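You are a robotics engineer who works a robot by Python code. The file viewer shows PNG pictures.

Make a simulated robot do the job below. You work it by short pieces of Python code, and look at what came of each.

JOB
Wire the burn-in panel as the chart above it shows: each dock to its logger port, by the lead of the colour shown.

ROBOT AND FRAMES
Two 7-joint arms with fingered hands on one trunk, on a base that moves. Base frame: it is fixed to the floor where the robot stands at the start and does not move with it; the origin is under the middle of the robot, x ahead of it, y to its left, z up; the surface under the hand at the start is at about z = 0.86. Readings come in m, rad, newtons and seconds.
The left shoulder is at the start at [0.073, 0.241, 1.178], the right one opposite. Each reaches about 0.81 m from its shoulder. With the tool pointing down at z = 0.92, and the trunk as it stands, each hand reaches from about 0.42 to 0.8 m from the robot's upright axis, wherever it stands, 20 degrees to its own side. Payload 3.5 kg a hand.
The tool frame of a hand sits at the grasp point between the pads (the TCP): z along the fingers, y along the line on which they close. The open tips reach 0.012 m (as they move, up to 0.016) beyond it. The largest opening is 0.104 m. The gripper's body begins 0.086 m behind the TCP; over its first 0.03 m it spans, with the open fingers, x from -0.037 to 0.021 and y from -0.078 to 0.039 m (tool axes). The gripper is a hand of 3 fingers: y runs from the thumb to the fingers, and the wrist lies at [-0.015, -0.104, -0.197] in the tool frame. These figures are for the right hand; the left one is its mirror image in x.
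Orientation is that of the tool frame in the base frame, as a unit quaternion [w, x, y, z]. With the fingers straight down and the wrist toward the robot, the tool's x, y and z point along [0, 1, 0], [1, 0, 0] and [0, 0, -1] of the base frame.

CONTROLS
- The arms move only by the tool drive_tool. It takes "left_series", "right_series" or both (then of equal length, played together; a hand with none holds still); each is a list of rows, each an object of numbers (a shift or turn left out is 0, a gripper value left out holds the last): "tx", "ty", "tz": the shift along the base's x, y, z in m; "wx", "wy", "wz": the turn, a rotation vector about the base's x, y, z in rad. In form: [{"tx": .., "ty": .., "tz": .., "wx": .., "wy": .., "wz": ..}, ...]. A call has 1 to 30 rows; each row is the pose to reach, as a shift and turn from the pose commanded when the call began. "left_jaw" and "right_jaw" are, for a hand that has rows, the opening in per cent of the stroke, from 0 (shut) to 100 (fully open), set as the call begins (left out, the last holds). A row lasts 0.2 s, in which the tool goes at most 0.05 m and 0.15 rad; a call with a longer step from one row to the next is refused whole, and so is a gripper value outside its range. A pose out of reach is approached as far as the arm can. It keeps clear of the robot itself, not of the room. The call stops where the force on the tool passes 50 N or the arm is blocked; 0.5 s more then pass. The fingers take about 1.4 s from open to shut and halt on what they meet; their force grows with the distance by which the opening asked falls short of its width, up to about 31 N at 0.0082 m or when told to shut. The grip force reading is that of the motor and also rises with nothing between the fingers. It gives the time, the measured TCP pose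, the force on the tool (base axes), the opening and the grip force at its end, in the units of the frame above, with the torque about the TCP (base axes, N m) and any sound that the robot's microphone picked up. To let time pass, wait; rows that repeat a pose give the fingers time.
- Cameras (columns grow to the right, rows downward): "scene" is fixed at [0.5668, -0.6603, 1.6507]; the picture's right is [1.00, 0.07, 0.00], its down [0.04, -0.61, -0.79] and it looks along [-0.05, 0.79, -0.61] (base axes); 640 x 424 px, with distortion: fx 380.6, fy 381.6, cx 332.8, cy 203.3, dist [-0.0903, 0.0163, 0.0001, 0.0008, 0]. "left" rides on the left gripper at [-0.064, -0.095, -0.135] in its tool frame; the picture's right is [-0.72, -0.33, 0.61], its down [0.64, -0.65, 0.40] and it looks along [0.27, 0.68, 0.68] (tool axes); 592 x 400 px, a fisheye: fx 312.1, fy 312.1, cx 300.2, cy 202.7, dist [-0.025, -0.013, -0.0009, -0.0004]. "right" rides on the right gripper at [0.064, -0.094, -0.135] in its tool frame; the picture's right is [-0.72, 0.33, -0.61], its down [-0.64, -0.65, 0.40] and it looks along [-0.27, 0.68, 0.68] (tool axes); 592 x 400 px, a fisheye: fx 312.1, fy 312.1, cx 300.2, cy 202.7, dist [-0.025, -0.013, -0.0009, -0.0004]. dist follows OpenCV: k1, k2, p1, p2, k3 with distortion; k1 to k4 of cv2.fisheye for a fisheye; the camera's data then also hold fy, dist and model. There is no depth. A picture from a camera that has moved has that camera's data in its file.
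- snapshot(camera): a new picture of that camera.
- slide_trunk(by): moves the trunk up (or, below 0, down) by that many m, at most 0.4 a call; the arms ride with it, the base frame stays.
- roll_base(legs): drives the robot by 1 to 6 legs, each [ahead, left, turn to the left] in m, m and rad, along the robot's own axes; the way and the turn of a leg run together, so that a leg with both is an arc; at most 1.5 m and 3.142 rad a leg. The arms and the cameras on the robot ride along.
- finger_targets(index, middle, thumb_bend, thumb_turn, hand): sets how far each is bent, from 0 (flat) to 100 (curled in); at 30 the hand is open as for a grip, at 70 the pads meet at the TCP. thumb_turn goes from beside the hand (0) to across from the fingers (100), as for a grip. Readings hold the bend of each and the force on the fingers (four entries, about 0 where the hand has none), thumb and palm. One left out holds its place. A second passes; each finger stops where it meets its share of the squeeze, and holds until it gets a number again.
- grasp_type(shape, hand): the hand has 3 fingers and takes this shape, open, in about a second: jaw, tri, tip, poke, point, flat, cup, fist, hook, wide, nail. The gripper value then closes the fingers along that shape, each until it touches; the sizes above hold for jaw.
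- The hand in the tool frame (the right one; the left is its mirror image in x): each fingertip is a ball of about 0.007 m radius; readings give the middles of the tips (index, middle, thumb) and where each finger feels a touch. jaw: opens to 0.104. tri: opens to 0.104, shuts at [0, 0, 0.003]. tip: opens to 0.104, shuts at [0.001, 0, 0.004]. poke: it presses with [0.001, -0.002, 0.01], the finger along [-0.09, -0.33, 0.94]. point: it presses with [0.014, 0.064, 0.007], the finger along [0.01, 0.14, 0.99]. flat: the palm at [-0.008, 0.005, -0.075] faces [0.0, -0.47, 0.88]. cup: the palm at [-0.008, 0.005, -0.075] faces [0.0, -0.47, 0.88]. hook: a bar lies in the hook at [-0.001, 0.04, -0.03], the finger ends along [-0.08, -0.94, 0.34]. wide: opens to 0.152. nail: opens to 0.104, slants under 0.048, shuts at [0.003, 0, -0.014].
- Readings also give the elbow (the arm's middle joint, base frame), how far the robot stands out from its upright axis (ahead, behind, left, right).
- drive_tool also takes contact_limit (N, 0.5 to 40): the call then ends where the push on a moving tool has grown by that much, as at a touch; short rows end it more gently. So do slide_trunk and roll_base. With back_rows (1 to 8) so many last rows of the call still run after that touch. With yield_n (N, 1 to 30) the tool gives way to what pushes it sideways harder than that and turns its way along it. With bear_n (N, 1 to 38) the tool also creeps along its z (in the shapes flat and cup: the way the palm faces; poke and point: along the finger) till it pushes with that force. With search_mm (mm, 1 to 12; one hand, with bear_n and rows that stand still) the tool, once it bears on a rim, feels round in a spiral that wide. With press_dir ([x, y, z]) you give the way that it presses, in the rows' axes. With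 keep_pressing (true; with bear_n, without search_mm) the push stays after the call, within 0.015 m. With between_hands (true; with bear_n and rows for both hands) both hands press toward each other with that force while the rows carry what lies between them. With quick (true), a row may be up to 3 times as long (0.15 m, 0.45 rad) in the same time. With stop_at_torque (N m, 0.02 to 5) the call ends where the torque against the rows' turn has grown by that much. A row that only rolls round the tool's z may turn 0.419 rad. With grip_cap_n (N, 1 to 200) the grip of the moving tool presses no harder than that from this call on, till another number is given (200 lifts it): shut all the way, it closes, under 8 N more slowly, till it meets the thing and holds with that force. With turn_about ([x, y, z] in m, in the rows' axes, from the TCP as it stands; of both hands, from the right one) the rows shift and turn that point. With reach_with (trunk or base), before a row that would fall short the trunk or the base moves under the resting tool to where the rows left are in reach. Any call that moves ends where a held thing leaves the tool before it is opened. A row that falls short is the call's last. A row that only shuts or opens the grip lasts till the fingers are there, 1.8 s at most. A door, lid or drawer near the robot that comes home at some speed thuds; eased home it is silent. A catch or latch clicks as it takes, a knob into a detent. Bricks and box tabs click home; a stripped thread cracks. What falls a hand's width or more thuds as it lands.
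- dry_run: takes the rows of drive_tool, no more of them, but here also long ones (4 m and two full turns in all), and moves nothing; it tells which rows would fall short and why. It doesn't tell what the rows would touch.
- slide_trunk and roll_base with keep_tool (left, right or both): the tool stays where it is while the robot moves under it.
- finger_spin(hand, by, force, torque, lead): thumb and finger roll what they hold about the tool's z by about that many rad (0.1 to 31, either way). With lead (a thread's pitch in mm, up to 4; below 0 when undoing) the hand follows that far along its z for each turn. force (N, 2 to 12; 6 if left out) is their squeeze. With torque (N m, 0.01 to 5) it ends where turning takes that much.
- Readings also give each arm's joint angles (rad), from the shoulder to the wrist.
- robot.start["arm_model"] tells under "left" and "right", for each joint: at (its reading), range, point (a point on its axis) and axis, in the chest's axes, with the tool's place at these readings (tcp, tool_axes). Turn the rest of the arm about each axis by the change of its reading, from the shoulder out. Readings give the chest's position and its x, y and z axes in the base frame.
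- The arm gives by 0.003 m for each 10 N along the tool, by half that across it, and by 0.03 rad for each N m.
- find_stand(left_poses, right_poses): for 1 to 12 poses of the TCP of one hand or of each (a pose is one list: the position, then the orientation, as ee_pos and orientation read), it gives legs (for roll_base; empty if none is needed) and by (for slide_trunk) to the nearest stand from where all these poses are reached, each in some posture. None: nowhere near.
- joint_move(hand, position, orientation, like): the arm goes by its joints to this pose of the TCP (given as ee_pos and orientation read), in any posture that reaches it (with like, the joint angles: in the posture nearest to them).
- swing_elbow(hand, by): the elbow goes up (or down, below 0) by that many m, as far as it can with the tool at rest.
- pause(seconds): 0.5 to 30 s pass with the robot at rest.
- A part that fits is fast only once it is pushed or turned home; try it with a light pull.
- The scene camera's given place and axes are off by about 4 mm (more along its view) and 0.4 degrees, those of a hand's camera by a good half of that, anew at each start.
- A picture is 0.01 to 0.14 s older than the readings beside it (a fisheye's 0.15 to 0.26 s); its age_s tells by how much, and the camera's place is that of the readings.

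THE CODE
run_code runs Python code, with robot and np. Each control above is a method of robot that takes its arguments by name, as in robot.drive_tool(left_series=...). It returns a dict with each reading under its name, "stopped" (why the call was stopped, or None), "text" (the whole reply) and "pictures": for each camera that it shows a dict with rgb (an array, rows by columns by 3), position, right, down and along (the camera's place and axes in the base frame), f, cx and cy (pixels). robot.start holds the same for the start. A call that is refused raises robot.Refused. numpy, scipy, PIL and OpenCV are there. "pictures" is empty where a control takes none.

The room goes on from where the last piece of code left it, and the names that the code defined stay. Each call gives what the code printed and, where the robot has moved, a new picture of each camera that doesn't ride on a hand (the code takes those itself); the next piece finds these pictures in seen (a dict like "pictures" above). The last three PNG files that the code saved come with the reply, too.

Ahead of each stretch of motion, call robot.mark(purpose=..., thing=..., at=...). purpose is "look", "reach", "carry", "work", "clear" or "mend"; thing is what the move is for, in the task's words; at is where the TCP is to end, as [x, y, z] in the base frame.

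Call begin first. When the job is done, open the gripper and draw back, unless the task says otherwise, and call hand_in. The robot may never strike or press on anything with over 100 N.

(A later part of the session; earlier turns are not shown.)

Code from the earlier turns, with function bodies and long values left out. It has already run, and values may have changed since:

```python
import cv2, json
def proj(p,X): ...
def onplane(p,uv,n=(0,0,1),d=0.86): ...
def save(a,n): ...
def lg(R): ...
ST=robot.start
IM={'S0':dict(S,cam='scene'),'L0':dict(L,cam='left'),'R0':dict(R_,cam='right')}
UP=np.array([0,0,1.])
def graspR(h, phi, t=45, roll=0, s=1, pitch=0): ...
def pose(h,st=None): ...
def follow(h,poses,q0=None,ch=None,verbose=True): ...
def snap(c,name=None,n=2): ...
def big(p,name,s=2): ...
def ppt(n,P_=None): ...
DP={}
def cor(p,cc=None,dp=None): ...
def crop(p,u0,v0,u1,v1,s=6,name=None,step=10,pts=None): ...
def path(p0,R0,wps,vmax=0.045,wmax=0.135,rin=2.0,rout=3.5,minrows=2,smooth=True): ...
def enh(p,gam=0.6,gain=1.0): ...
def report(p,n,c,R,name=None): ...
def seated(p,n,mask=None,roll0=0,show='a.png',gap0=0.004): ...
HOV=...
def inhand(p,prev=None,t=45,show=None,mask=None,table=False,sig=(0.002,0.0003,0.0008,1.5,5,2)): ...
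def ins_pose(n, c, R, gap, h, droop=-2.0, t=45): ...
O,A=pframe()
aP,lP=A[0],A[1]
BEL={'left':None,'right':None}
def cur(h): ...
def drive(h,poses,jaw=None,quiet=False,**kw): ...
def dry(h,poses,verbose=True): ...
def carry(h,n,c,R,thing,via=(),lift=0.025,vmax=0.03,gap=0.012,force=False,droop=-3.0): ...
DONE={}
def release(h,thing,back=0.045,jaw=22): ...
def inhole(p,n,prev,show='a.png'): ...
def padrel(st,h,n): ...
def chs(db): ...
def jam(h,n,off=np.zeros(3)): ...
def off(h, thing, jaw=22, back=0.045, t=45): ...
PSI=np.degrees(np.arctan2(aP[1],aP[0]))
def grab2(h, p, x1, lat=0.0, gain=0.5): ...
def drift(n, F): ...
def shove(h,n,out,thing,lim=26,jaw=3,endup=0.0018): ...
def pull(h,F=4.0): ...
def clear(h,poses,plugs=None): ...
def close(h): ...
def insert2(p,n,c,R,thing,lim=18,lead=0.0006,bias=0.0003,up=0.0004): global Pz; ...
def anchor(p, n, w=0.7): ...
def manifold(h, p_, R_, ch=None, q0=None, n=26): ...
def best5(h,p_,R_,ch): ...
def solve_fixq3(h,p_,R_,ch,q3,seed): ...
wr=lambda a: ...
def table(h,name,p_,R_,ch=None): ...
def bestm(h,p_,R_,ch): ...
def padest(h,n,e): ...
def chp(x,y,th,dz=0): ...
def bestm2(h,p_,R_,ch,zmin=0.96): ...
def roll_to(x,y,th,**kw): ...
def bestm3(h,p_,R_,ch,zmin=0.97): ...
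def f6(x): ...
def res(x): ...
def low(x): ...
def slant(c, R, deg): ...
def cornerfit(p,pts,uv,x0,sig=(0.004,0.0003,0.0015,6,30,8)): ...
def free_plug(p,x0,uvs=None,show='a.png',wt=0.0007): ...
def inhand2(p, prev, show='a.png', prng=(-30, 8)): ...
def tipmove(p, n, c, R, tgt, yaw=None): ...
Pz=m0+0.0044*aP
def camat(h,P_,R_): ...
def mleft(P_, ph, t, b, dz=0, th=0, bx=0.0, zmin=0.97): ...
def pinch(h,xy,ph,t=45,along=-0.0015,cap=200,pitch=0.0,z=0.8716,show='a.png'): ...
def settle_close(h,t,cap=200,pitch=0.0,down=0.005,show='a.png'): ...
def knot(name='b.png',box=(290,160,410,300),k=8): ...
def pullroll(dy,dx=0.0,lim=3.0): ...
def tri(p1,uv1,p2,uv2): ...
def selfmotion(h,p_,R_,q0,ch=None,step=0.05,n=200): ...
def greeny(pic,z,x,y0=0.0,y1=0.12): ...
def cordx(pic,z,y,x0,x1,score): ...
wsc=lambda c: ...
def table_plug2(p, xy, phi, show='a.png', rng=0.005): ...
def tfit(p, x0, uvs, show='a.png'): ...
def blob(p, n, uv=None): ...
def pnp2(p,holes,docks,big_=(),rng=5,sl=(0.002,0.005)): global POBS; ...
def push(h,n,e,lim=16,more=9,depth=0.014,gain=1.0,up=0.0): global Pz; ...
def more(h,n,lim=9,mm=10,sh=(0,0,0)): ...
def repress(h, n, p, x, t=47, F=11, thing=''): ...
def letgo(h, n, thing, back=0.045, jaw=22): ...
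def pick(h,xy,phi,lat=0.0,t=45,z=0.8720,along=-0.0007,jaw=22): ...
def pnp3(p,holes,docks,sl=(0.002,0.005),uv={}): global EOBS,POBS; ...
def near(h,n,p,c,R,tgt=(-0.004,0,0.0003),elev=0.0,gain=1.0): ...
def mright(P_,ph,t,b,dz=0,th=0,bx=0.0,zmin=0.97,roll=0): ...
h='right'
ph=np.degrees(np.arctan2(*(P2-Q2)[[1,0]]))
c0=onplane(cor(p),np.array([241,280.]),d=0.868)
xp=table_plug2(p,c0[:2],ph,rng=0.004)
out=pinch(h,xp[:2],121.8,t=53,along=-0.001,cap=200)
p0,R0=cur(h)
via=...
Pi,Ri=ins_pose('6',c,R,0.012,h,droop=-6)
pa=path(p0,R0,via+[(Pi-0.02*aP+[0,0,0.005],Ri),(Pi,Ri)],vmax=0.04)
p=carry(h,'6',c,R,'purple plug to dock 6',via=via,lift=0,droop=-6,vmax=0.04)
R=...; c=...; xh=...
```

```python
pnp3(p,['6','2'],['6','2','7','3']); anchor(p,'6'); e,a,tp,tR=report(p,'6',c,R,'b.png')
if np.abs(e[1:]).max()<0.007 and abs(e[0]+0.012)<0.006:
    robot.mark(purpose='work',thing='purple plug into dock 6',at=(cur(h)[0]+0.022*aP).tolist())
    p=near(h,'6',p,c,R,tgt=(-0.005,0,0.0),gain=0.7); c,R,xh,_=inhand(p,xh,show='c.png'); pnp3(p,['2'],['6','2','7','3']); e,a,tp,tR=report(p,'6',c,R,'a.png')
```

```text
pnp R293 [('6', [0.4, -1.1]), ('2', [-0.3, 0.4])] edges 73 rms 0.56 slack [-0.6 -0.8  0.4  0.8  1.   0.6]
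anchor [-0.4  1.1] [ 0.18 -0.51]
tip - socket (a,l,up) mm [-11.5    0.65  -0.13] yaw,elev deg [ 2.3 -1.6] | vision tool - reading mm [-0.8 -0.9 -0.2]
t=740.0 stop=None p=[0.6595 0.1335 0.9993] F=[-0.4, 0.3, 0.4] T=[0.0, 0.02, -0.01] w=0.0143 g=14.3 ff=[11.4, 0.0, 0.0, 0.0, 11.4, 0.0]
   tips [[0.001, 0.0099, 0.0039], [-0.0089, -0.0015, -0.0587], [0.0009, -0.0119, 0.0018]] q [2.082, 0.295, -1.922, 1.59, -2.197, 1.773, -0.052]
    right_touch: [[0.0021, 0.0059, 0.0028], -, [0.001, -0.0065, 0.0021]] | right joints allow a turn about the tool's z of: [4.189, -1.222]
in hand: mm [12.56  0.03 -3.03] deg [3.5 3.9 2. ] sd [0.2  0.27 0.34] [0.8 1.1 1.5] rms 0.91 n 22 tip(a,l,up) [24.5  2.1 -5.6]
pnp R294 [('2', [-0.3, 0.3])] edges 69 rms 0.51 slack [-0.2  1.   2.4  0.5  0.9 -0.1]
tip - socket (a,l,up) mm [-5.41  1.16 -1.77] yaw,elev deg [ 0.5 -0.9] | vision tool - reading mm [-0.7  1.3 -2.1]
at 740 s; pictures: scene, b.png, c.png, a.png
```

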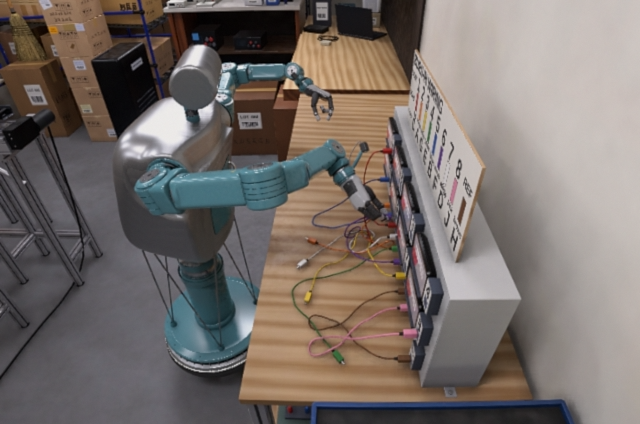

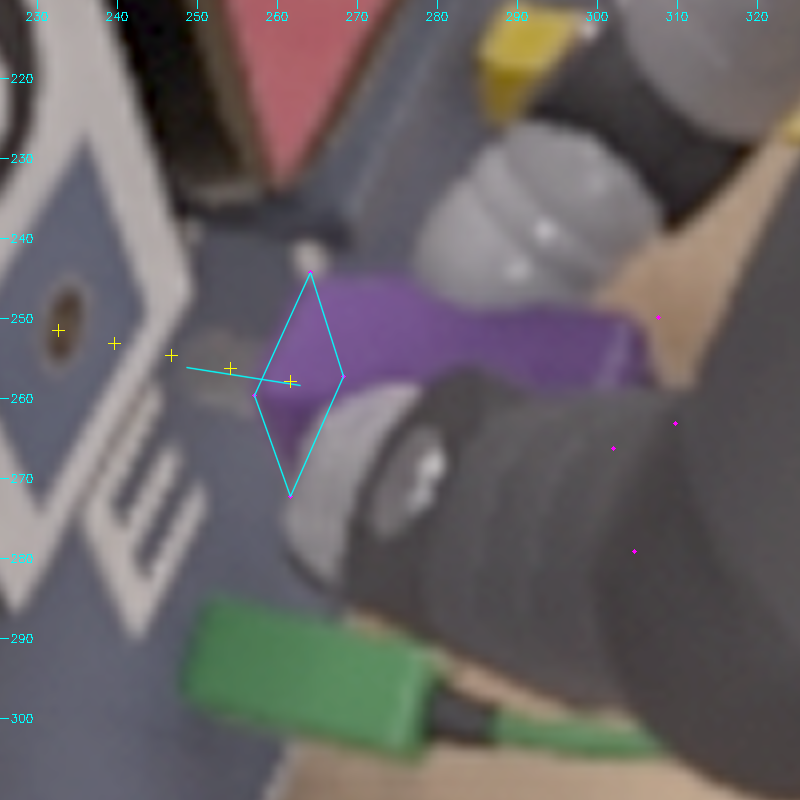

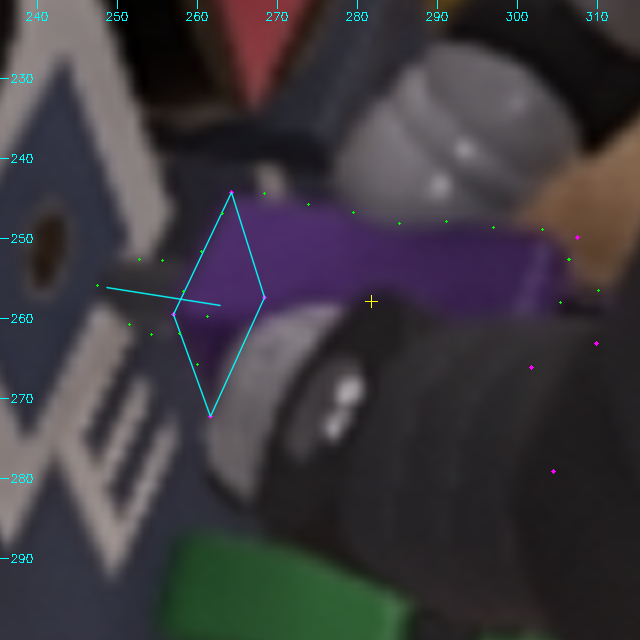

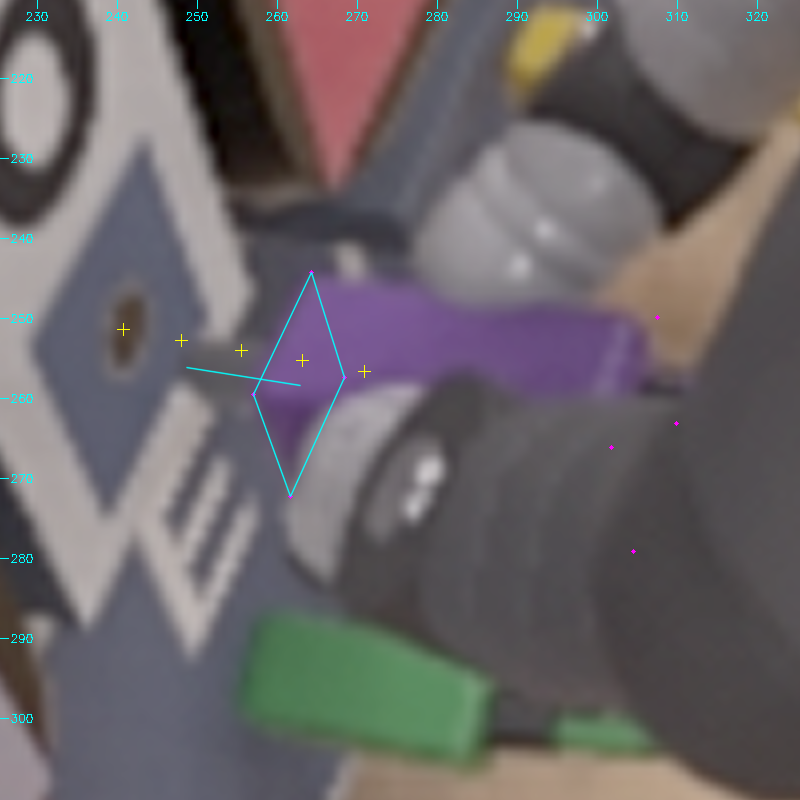

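```python
p=near(h,'6',p,c,R,tgt=(-0.003,0,0.0),gain=0.0); c,R,xh,_=inhand(p,xh,show=None); pnp3(p,['2'],['6','2','7','3']); e,a,tp,tR=report(p,'6',c,R,'a.png')
```

```text
t=740.7 stop=None p=[0.6602 0.1336 1.0006] F=[0.2, 0.3, -0.5] T=[0.01, -0.02, 0.02] w=0.0143 g=14.0 ff=[11.4, 0.0, 0.1, 0.0, 11.5, 0.1]
   tips [[0.001, 0.0099, 0.0039], [-0.0089, -0.0015, -0.0587], [0.0009, -0.0119, 0.0018]] q [2.084, 0.295, -1.92, 1.58, -2.197, 1.768, -0.061]
    right_touch: [[0.0006, 0.006, 0.0028], -, [0.0005, -0.0068, 0.0021]] | right joints allow a turn about the tool's z of: [4.189, -1.222]
in hand: mm [12.94 -0.08 -2.73] deg [3.1 3.5 1.7] sd [0.2  0.26 0.34] [0.9 1.2 1.5] rms 0.97 n 22 tip(a,l,up) [24.6  1.9 -5.5]
pnp R295 [('2', [-0.3, 0.4])] edges 71 rms 0.55 slack [ 1.5  1.9  1.   0.6  0.3 -1. ]
tip - socket (a,l,up) mm [-4.63 -0.35  0.42] yaw,elev deg [ 0.1 -0.5] | vision tool - reading mm [-0.6 -0.  -1.3]
at 741 s; pictures: scene, a.png
```

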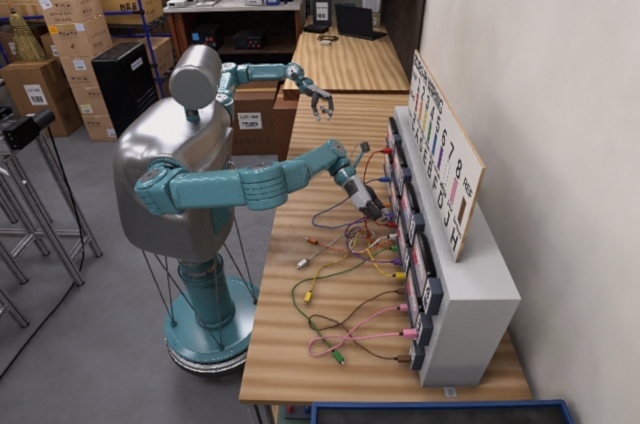

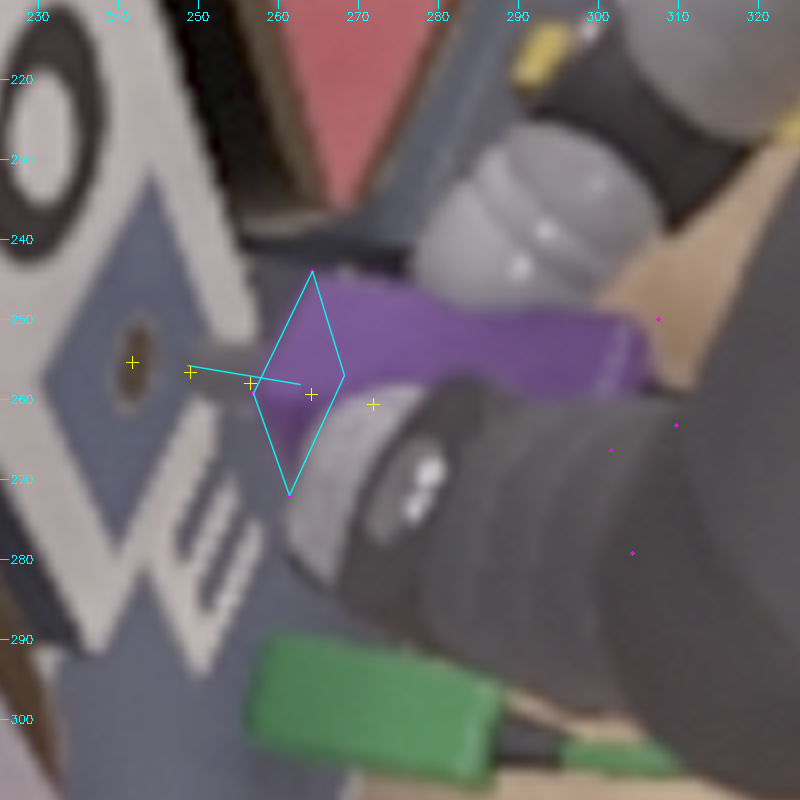

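```python
ok,d=push(h,'6',e,gain=0.4); p=snap(h,n=1); crop(enh(p),220,210,320,300,8,'a.png')
```

```text
t=743.4 stop=stopped in row 9 (right hand): the force on the tool changed by as much as was asked; the commanded pose now lies on the row's line, as far along as the tool got p=[0.6686 0.1353 1.0023] F=[-9.6, 0.0, 1.9] T=[0.01, 0.01, -0.02] w=0.0123 g=31.1 ff=[28.8, 0.0, 0.0, 0.0, 29.2, 0.1]
   tips [[0.001, 0.0099, 0.0039], [-0.0083, -0.0023, -0.0589], [-0.0009, -0.0097, 0.0007]] q [2.077, 0.276, -1.92, 1.524, -2.197, 1.751, -0.091]
    right_touch: [[0.0009, 0.0074, 0.0035], -, [-0.0013, -0.0059, 0.0019]] | right joints allow a turn about the tool's z of: [4.189, -1.222] | stopped in row 9 (right hand): the force on the tool changed by as much as was asked; the commanded pose now lies on the row's line, as far along as the tool got
depth,l,up mm [3.9 1.1 1.9] pad [-18.7  -0.3   5.9] [-9.6  0.6  1.9] no snap
F [-9.6  0.6  1.9] M at mouth [ 0.007 -0.024 -0.029]
at 743 s; pictures: scene, a.png
```

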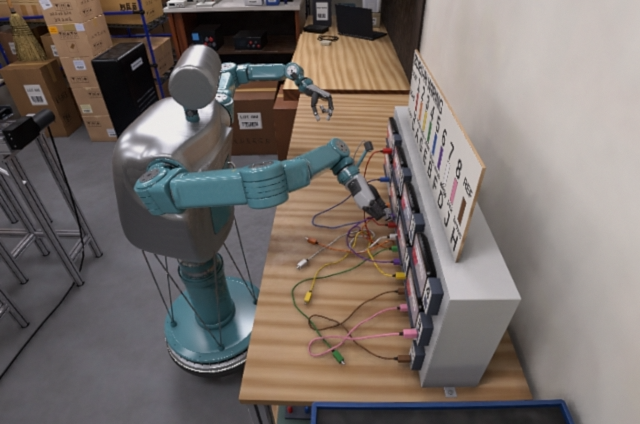

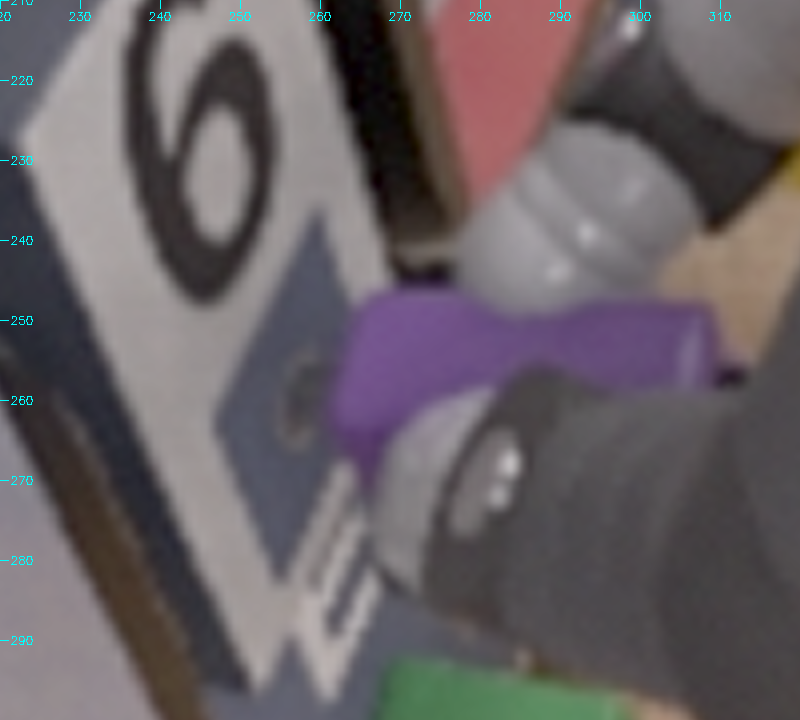

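```python
p=snap(h,n=2); pnp3(p,['2'],['6','2','7','3']); c2,R2,x2,a2,gap=inhole(p,'6',xh)
```

```text
pnp R297 [('2', [-0.4, 0.4])] edges 69 rms 0.56 slack [-0.4  0.7  1.6 -1.3  0.7  0.8]
in hole: gap 6.6 mm, at mouth [0.  0.3] yaw,elev [ 2.6 -4.7] in hand [12.  -0.1 -3.5] [5.9 7.5 1.9] rms 1.00
at 743 s; pictures: a.png
```

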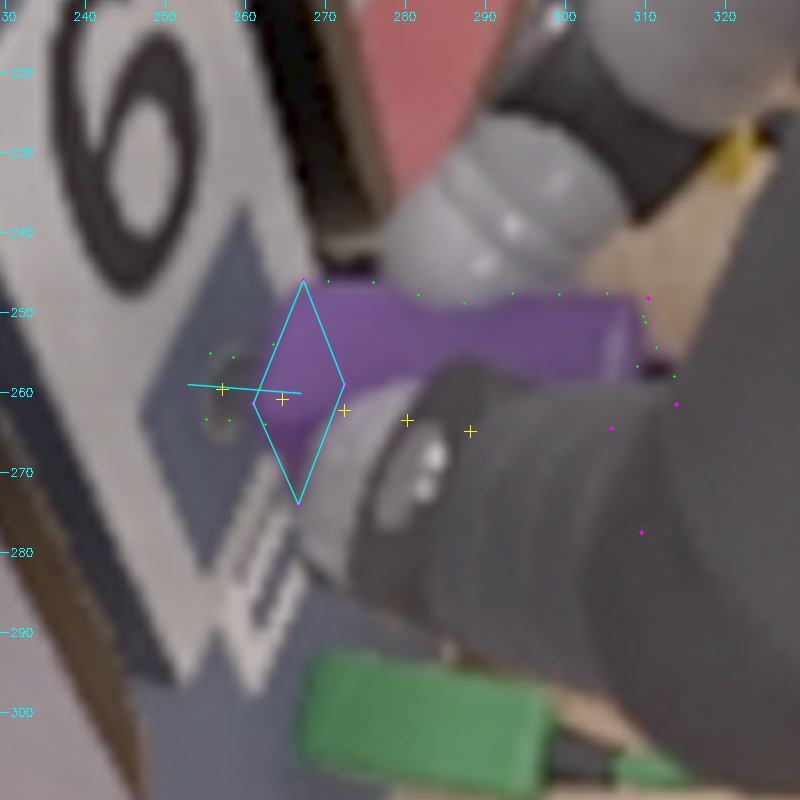

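```python
def more(h,n,lim=9,mm=10,sh=(0,0,0),pre=0):
    p0,R0=cur(h); N=int(mm/1.5); sh=np.array(sh)@A
    pa=[(p0+sh*0.7*(i+1)/pre,R0) for i in range(pre)]+[(p0+aP*0.0015*i+sh*((0.7+0.3*min(i/3,1)) if pre else min(i/3,1))-drift(n,lim)*lP*i/N,R0) for i in range(1,N+1)]
    r=drive(h,pa,contact_limit=lim); ok='snap' in r['text']; d=(pose(h)[0]-Pz)@A.T
    print('depth,l,up mm',np.round(d*1e3,1),'pad',*padrel(ST,h,n),'SNAP' if ok else 'no snap'); jam(h,n); return ok,d
ok,d=more(h,'6',lim=13,mm=13,sh=(0,0.0005,-0.0035),pre=1); p=snap(h,n=2); pnp3(p,['2'],['6','2','7','3']); c2,R2,x2,a2,gap=inhole(p,'6',x2)
```

```text
t=745.9 stop=stopped in row 9 (right hand): the force on the tool changed by as much as was asked; the commanded pose now lies on the row's line, as far along as the tool got p=[0.6743 0.1369 1.0002] F=[-7.6, -0.7, 3.1] T=[0.04, -0.02, -0.07] w=0.0126 g=31.5 ff=[29.4, 0.1, 0.1, 0.0, 29.3, 0.1]
   tips [[0.0006, 0.0114, 0.0033], [-0.0083, -0.0023, -0.0589], [-0.0013, -0.01, 0.0008]] q [2.068, 0.257, -1.92, 1.482, -2.199, 1.742, -0.101]
    right_touch: [[0.0009, 0.0081, 0.003], -, [-0.0011, -0.0053, 0.0004]] | right joints allow a turn about the tool's z of: [4.189, -1.222] | heard: snap | stopped in row 9 (right hand): the force on the tool changed by as much as was asked; the commanded pose now lies on the row's line, as far along as the tool got
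depth,l,up mm [ 9.6  2.3 -0.2] pad [-13.5   0.4   4. ] [-7.6 -0.2  3.1] SNAP
F [-7.6 -0.2  3.1] M at mouth [ 0.045 -0.019 -0.055]
pnp R298 [('2', [-0.4, 0.4])] edges 67 rms 0.60 slack [-0.   1.1  1.2  0.9  0.8  1.2]
in hole: gap 1.4 mm, at mouth [ 0.4 -0.2] yaw,elev [ 0.6 -0.7] in hand [11.5 -0.1 -4. ] [4.2 3.5 0.9] rms 0.97
at 746 s; pictures: scene, a.png
```

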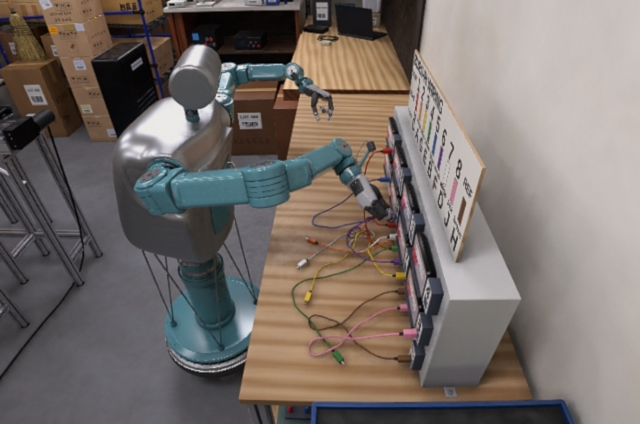

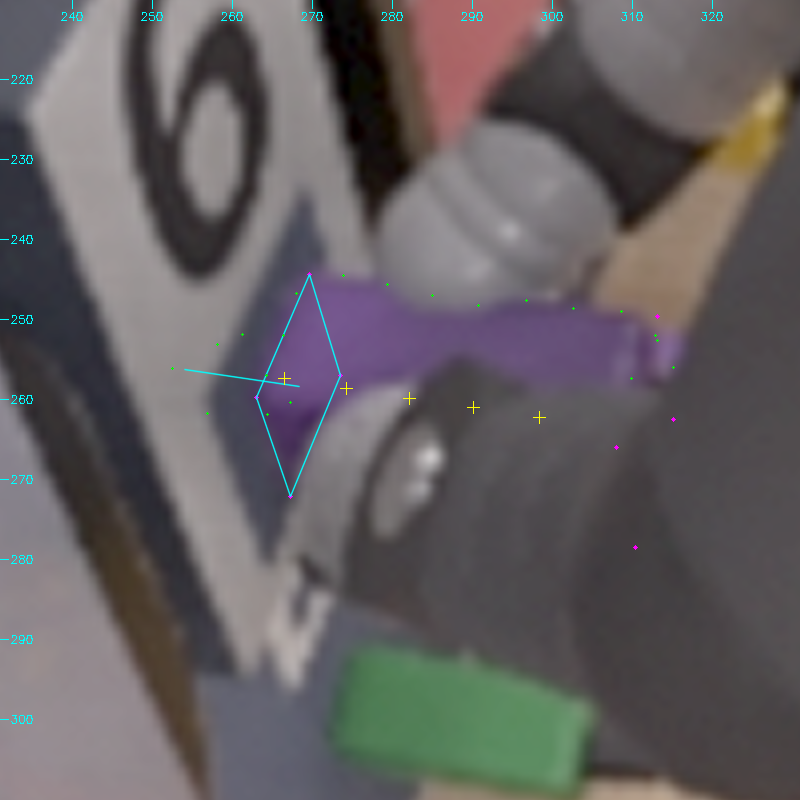

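```python
f=pull(h,2.0)
if f>0.3:
    release(h,'purple plug in dock 6'); p=snap(h,n=3); pnp3(p,['2'],['6','2','7','3']); x,b=seated(p,'6',HOV[h],0,gap0=0.001,show='a.png'); DONE['6']=x
    for n in ('8','J','REF'): seated(p,n,HOV[h],0,gap0=0.001,show=None)
    big(p,'b.png'); s=knot('c.png',box=(280,160,410,310),k=8)
```

```text
pull: cmd 4.8 mm, moved 0.7 mm, force along 1.4 N [1.4 0.6 4.8] None []
t=748.6 stop=None p=[0.6403 0.1352 1.0263] F=[-0.2, -0.3, -1.2] T=[0.01, -0.01, 0.03] w=0.025 g=0.1 ff=[0.1, 0.0, 0.0, 0.0, 0.1, 0.0]
   tips [[0.0001, 0.0194, 0.0029], [-0.0089, -0.0035, -0.0472], [-0.0001, -0.0187, 0.003]] q [2.168, 0.302, -1.937, 1.656, -2.112, 1.798, -0.031]
    right joints allow a turn about the tool's z of: [3.665, -1.396]
pnp R299 [('2', [-0.2, 0.3])] edges 75 rms 0.46 slack [-0.  -0.9 -1.9  0.8 -3.   1.3]
seated 6 gap,l,up mm [-3.05 -0.02  0.06] deg [-0.6 -2.5 -2.7] sd [0.32 0.23 0.35] [1.6 2.5 1.1] rms 0.71
seated 8 gap,l,up mm [ 1.32  0.06 -0.04] deg [  4.8  -2.3 -13.5] sd [0.17 0.38 0.24] [1.8 1.  2.3] rms 0.76
seated J gap,l,up mm [ 1.95 -0.11  0.11] deg [-1.7 -1.3 -3.4] sd [0.37 0.34 0.31] [2.5 2.1 2.3] rms 0.47
seated REF gap,l,up mm [ 0.63 -0.27  0.51] deg [ 0.2 -1.7  0.3] sd [0.25 0.37 0.28] [2.1 1.4 2.4] rms 0.86
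at 749 s; pictures: scene, a.png, b.png, c.png
```

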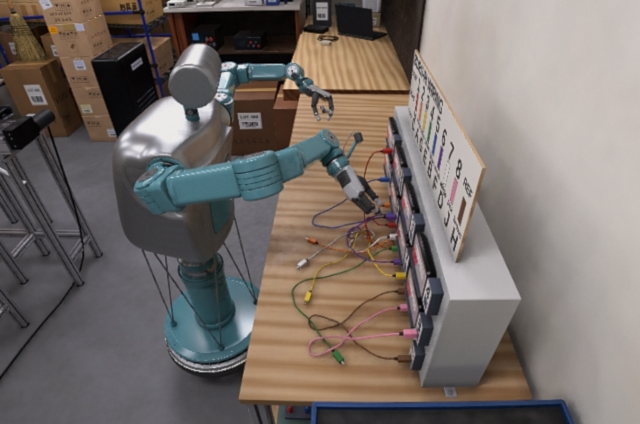

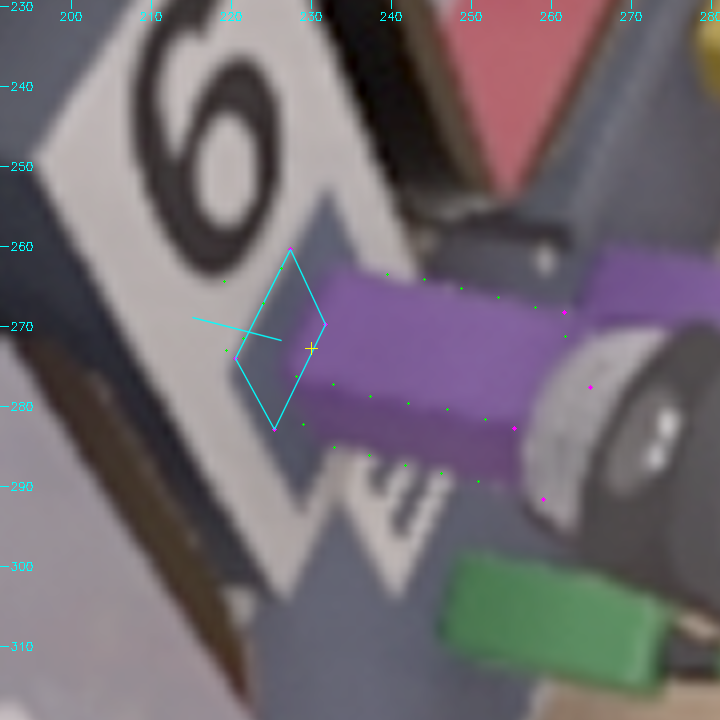

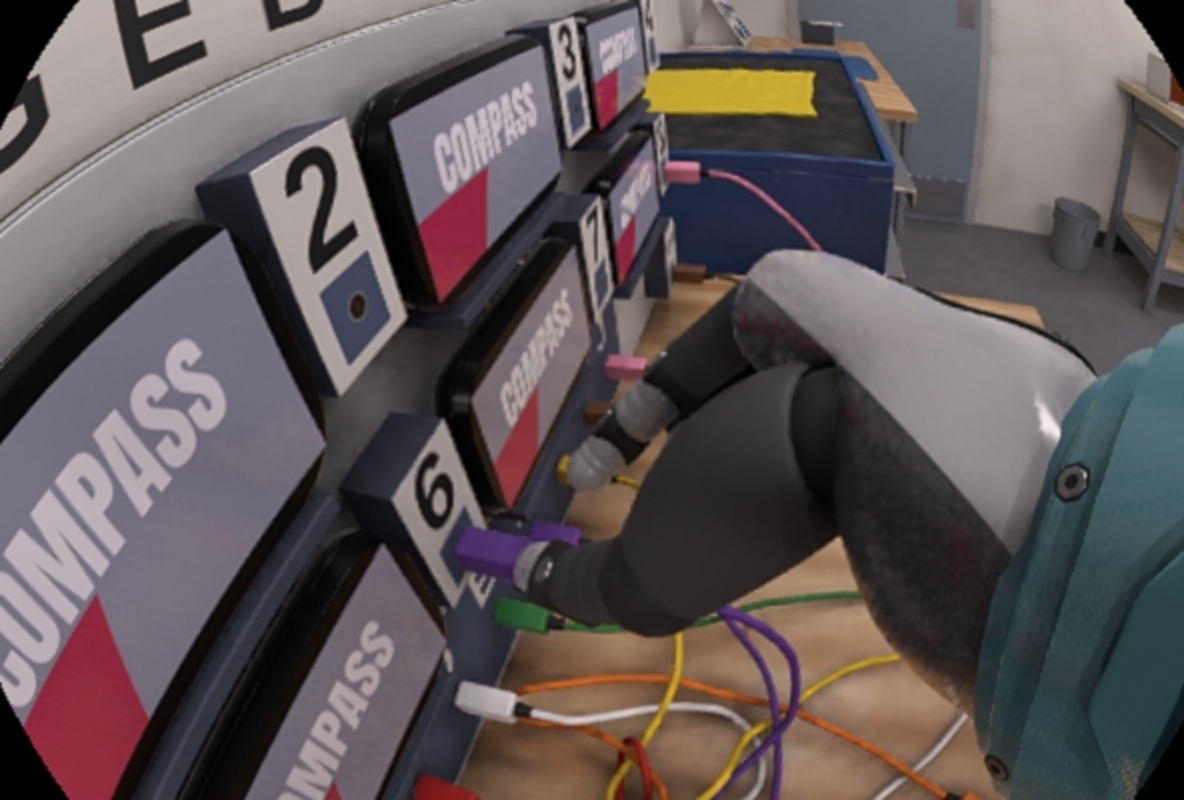

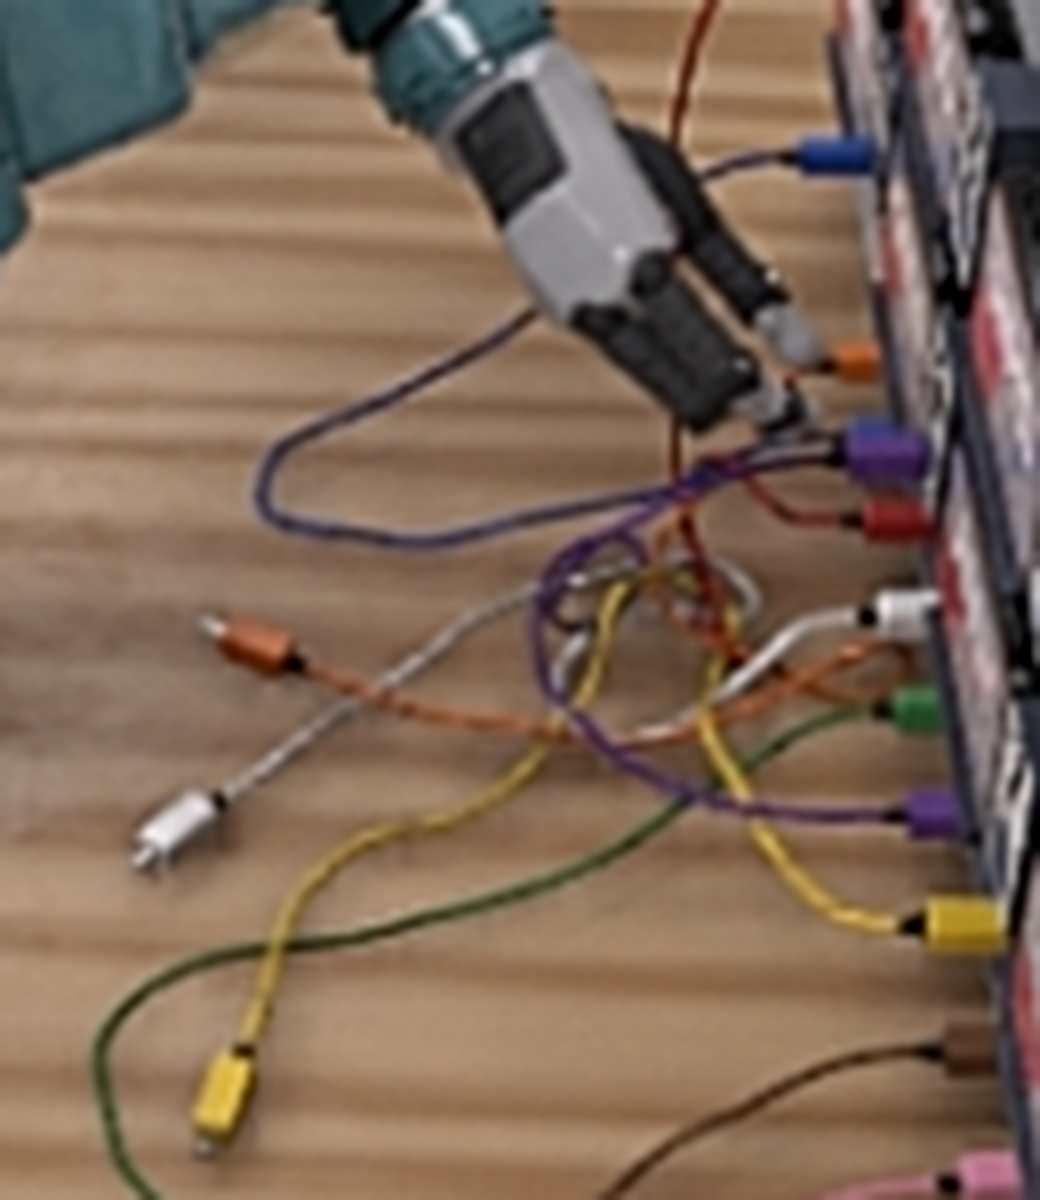

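```python
ims=[]
for k in [k for k in IM if k[0] in 'LR' and k in DP]:
    q=IM[k]; pc=cor(q); uv=proj(pc,ppt('5')-0.013*aP); d=np.linalg.norm(pc['position']-ppt('5')); side=abs((pc['position']-ppt('5'))@aP)/d
    if d<0.32 and side<0.62 and 20<uv[0]<570 and 20<uv[1]<380: print(k,q['st']['t'],round(d,3),round(side,2),uv.round(0),q['st'][q['cam']+'_contact_force'],q['st'][q['cam']+'_width'])
```

```text
L35 55.0 0.129 0.45 [332. 106.] [0.4, 0.2, -0.1] 0.0099
L37 58.9 0.12 0.26 [262. 111.] [-7.1, -0.6, 1.5] 0.0072
L39 61.9 0.149 0.43 [339. 163.] [-0.2, 0.0, 0.5] 0.0232
R123 273.9 0.304 0.58 [544.  67.] [-0.5, 0.0, -0.6] 0.0228
R127 290.8 0.121 0.61 [189. 257.] [0.5, -0.2, -1.3] 0.0241
R141 333.9 0.194 0.41 [249. 253.] [0.0, 0.3, 0.0] 0.0096
R142 337.3 0.188 0.3 [278. 264.] [-6.7, -3.0, 1.2] 0.0079
R144 342.1 0.222 0.39 [244. 273.] [0.1, 0.4, -0.5] 0.0222
R157 379.4 0.276 0.36 [277. 324.] [-0.2, -0.2, -0.1] 0.0049
R159 379.4 0.276 0.36 [277. 324.] [-0.2, -0.2, -0.1] 0.0049
R160 391.7 0.271 0.23 [272. 323.] [-1.0, -1.2, -0.1] 0.0049
R164 398.5 0.271 0.23 [273. 323.] [-0.2, -0.7, 0.0] 0.006
R165 402.8 0.266 0.16 [255. 316.] [-1.0, -1.4, -0.7] 0.006
R167 406.8 0.266 0.14 [260. 317.] [-3.0, -1.0, -0.6] 0.0055
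R168 409.2 0.262 0.15 [257. 313.] [-0.8, -0.2, -0.4] 0.0055
R169 412.3 0.263 0.13 [263. 317.] [-1.0, -0.2, -1.5] 0.0061
R170 413.9 0.27 0.13 [261. 319.] [-6.0, -2.9, -6.1] 0.0061
R171 413.9 0.269 0.13 [262. 318.] [-6.0, -2.9, -6.1] 0.0061
R173 425.0 0.268 0.12 [263. 322.] [-3.6, -0.2, -1.3] 0.0038
R189 464.6 0.275 0.38 [288. 329.] [-0.2, -1.0, -0.6] 0.0101
R190 470.0 0.275 0.38 [288. 329.] [-0.6, -0.6, -1.2] 0.0098
R191 476.1 0.264 0.38 [295. 324.] [0.0, -0.5, 0.0] 0.0103
R204 519.5 0.276 0.38 [290. 325.] [0.4, -0.5, 0.5] 0.0104
R205 521.0 0.271 0.37 [291. 330.] [0.7, 0.1, -0.5] 0.0096
R206 523.4 0.273 0.37 [293. 329.] [-0.8, 0.0, 0.8] 0.0097
R209 530.3 0.302 0.41 [278. 334.] [-0.5, -0.5, -0.3] 0.0263
at 749 s; pictures: none, as the robot has not moved
```

```python
def gapview(q,n,s=11,w=28,hh=20):
    pc=cor(q); sg=1 if q['cam']=='right' else -1; u,v=proj(pc,ppt(n)-0.011*aP)
    b=crop(enh(q),u-w,v-hh,u+w,v+hh,s); px=lambda X: tuple(int(round(k)) for k in (proj(pc,X)-[u-w,v-hh])*s)
    for a,col in ((0,(0,255,0)),(0.002,(255,255,0)),(0.0267,(0,255,0))):
        P_=[ppt(n)-a*aP+sl*0.006*lP*sg+su*0.006*UP for sl,su in ((-1,1),(1,1),(1,-1))]
        for i in range(2): cv2.line(b,px(P_[i]),px(P_[i+1]),col,1,cv2.LINE_AA)
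    cv2.putText(b,q['name']+' '+n,(20,b.shape[0]-10),0,0.7,(255,255,255),2); return b[:2*hh*s-1,:2*w*s-1]
save(np.vstack([np.hstack([gapview(IM['R144'],'5'),gapview(IM['R299'],'6')]),np.hstack([gapview(IM['R209'],'1'),gapview(IM['R209'],'5')])]),'a.png')
```

```text
at 749 s; pictures: a.png
```

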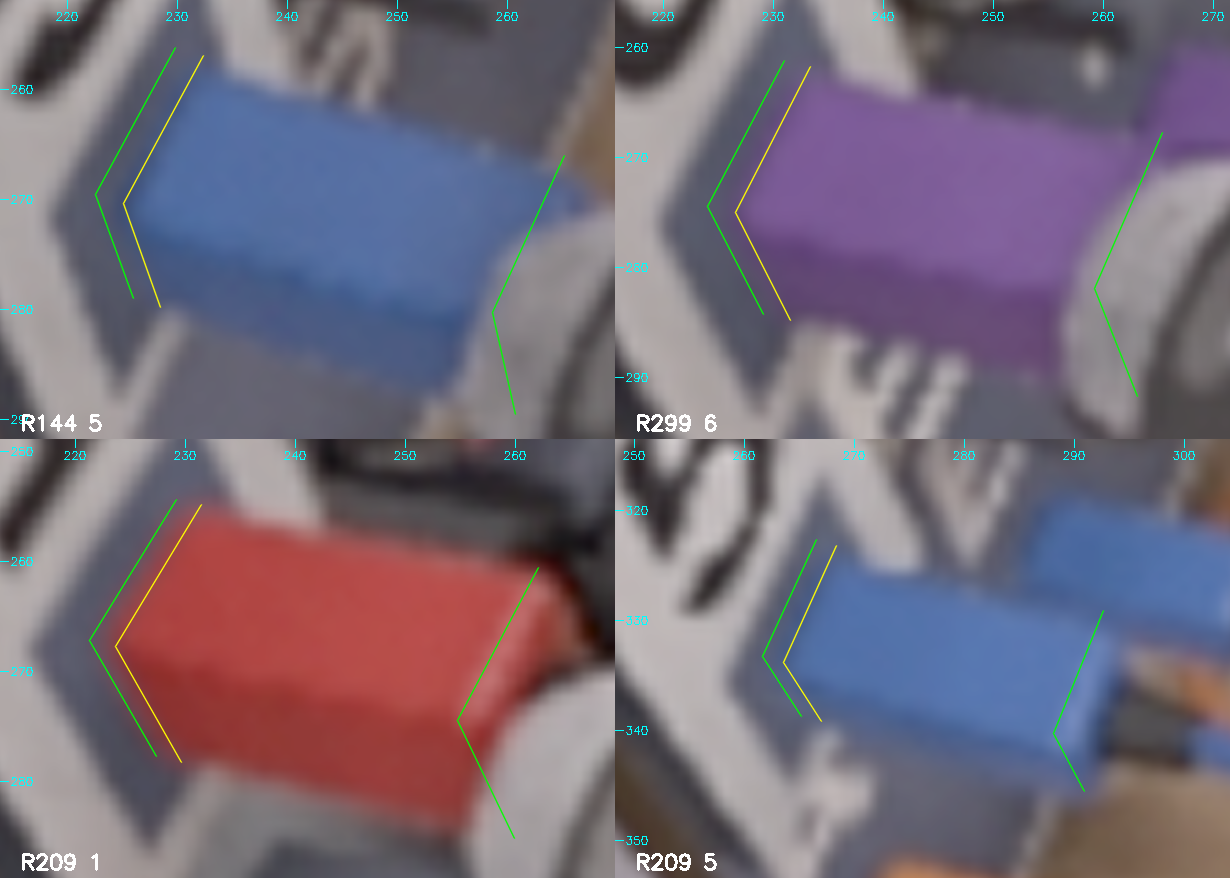

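```python
save(np.vstack([np.hstack([gapview(IM['R298'],'6'),gapview(IM['R299'],'6')]),np.hstack([gapview(IM['L277'],'F'),gapview(IM['L286'],'G')])]),'a.png')
```

```text
at 749 s; pictures: a.png
```

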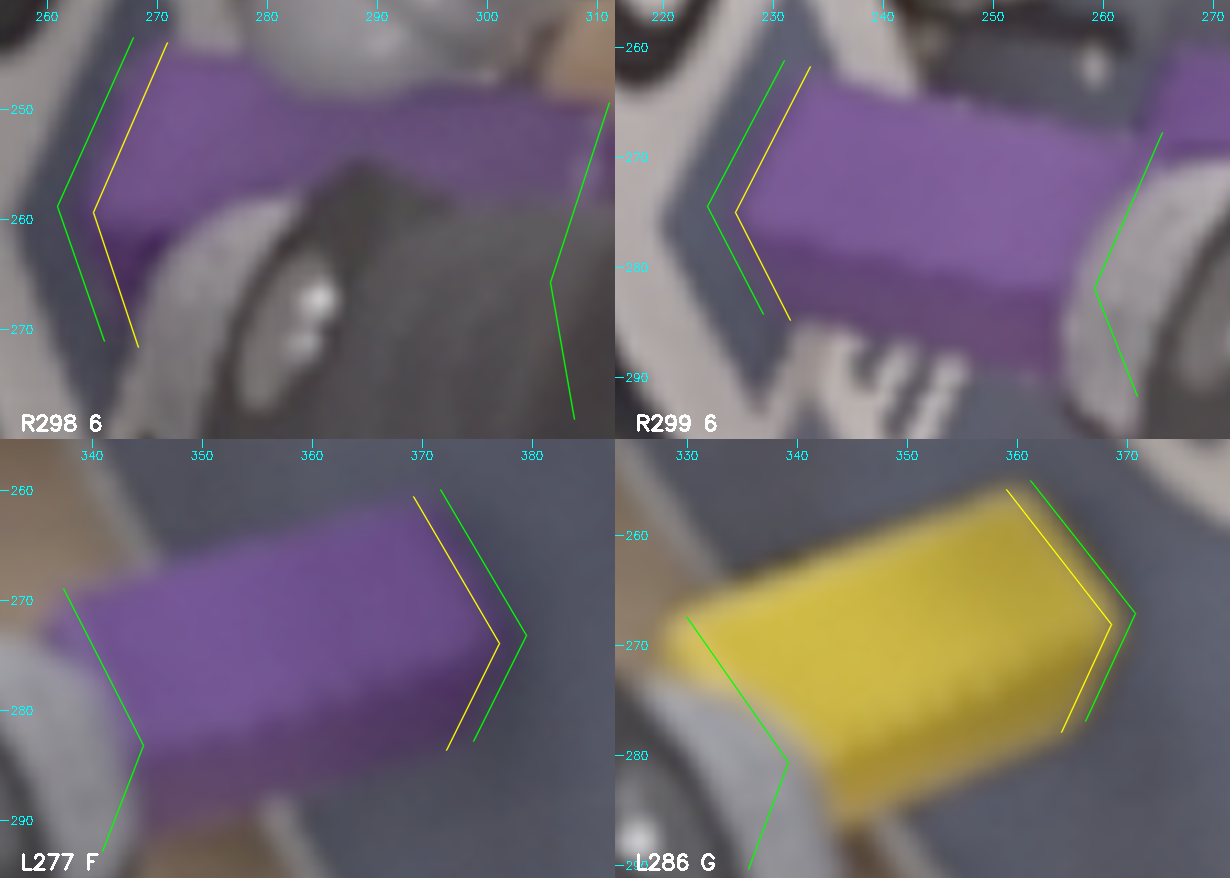

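```python
BEL[h]=None; p0,R0=cur(h); Rg=graspR(h,PSI+4,52); G=ppt('5')-aP*0.0175+UP*0.0012-Rg@np.array([0,-0.0005,0.003]); Hv=G-0.035*aP+[0,0,0.012]
pa=path(p0,R0,[(np.array([0.565,0.16,1.03]),graspR(h,22,48)),(np.array([0.535,0.26,1.015]),graspR(h,36,50)),(np.array([0.565,0.312,1.012]),graspR(h,22,52)),(Hv,Rg)],vmax=0.04); print(len(pa),clear(h,pa)); follow(h,pa+[(G,Rg)]); r=dry(h,pa+[(G,Rg),(G+0.01*aP,Rg)])
```

```text
13 (0.0106, 12, 0, '5')
  max err 0.0000 min margin 0.17 end q [ 2.08 -0.24 -2.01  1.15 -2.07  1.66 -0.02] elbow [0.369 0.151 1.181]
every row is in reach
at 749 s; pictures: scene
```

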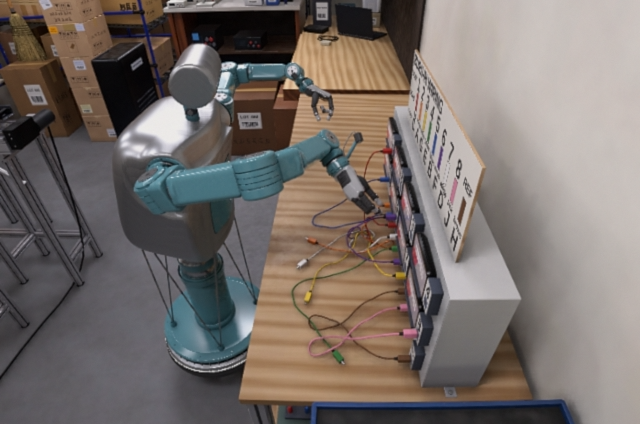

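```python
robot.mark(purpose='reach',thing='blue plug in dock 5',at=G.tolist()); drive(h,pa,jaw=22); p=snap(h,n=3); big(p,'b.png')
pnp3(p,['6'],['5','1','6','2']); x,b=seated(p,'5',HOV[h],0,gap0=0.002,show='a.png'); save(gapview(p,'5'),'c.png')
```

```text
t=751.5 stop=None p=[0.6217 0.3132 1.0113] F=[-0.2, 0.5, 0.2] T=[0.0, -0.02, 0.03] w=0.0253 g=0.0 ff=[0.0, 0.0, 0.0, 0.0, 0.0, 0.1]
   tips [[0.0001, 0.0194, 0.0029], [-0.0096, -0.0045, -0.0469], [-0.0001, -0.0187, 0.003]] q [1.967, -0.136, -1.738, 1.34, -2.302, 1.927, -0.047]
    right joints allow a turn about the tool's z of: [3.84, -1.745]
pnp R301 [('6', [-1.0, 1.5])] edges 37 rms 0.65 slack [ 0.8 -1.9 -2.6  2.5  0.8  2. ]
seated 5 gap,l,up mm [-1.92 -1.97  1.24] deg [ 1.3 -2.6 -2.5] sd [0.32 0.22 0.32] [0.7 0.9 0.9] rms 1.21
at 752 s; pictures: scene, b.png, a.png, c.png
```

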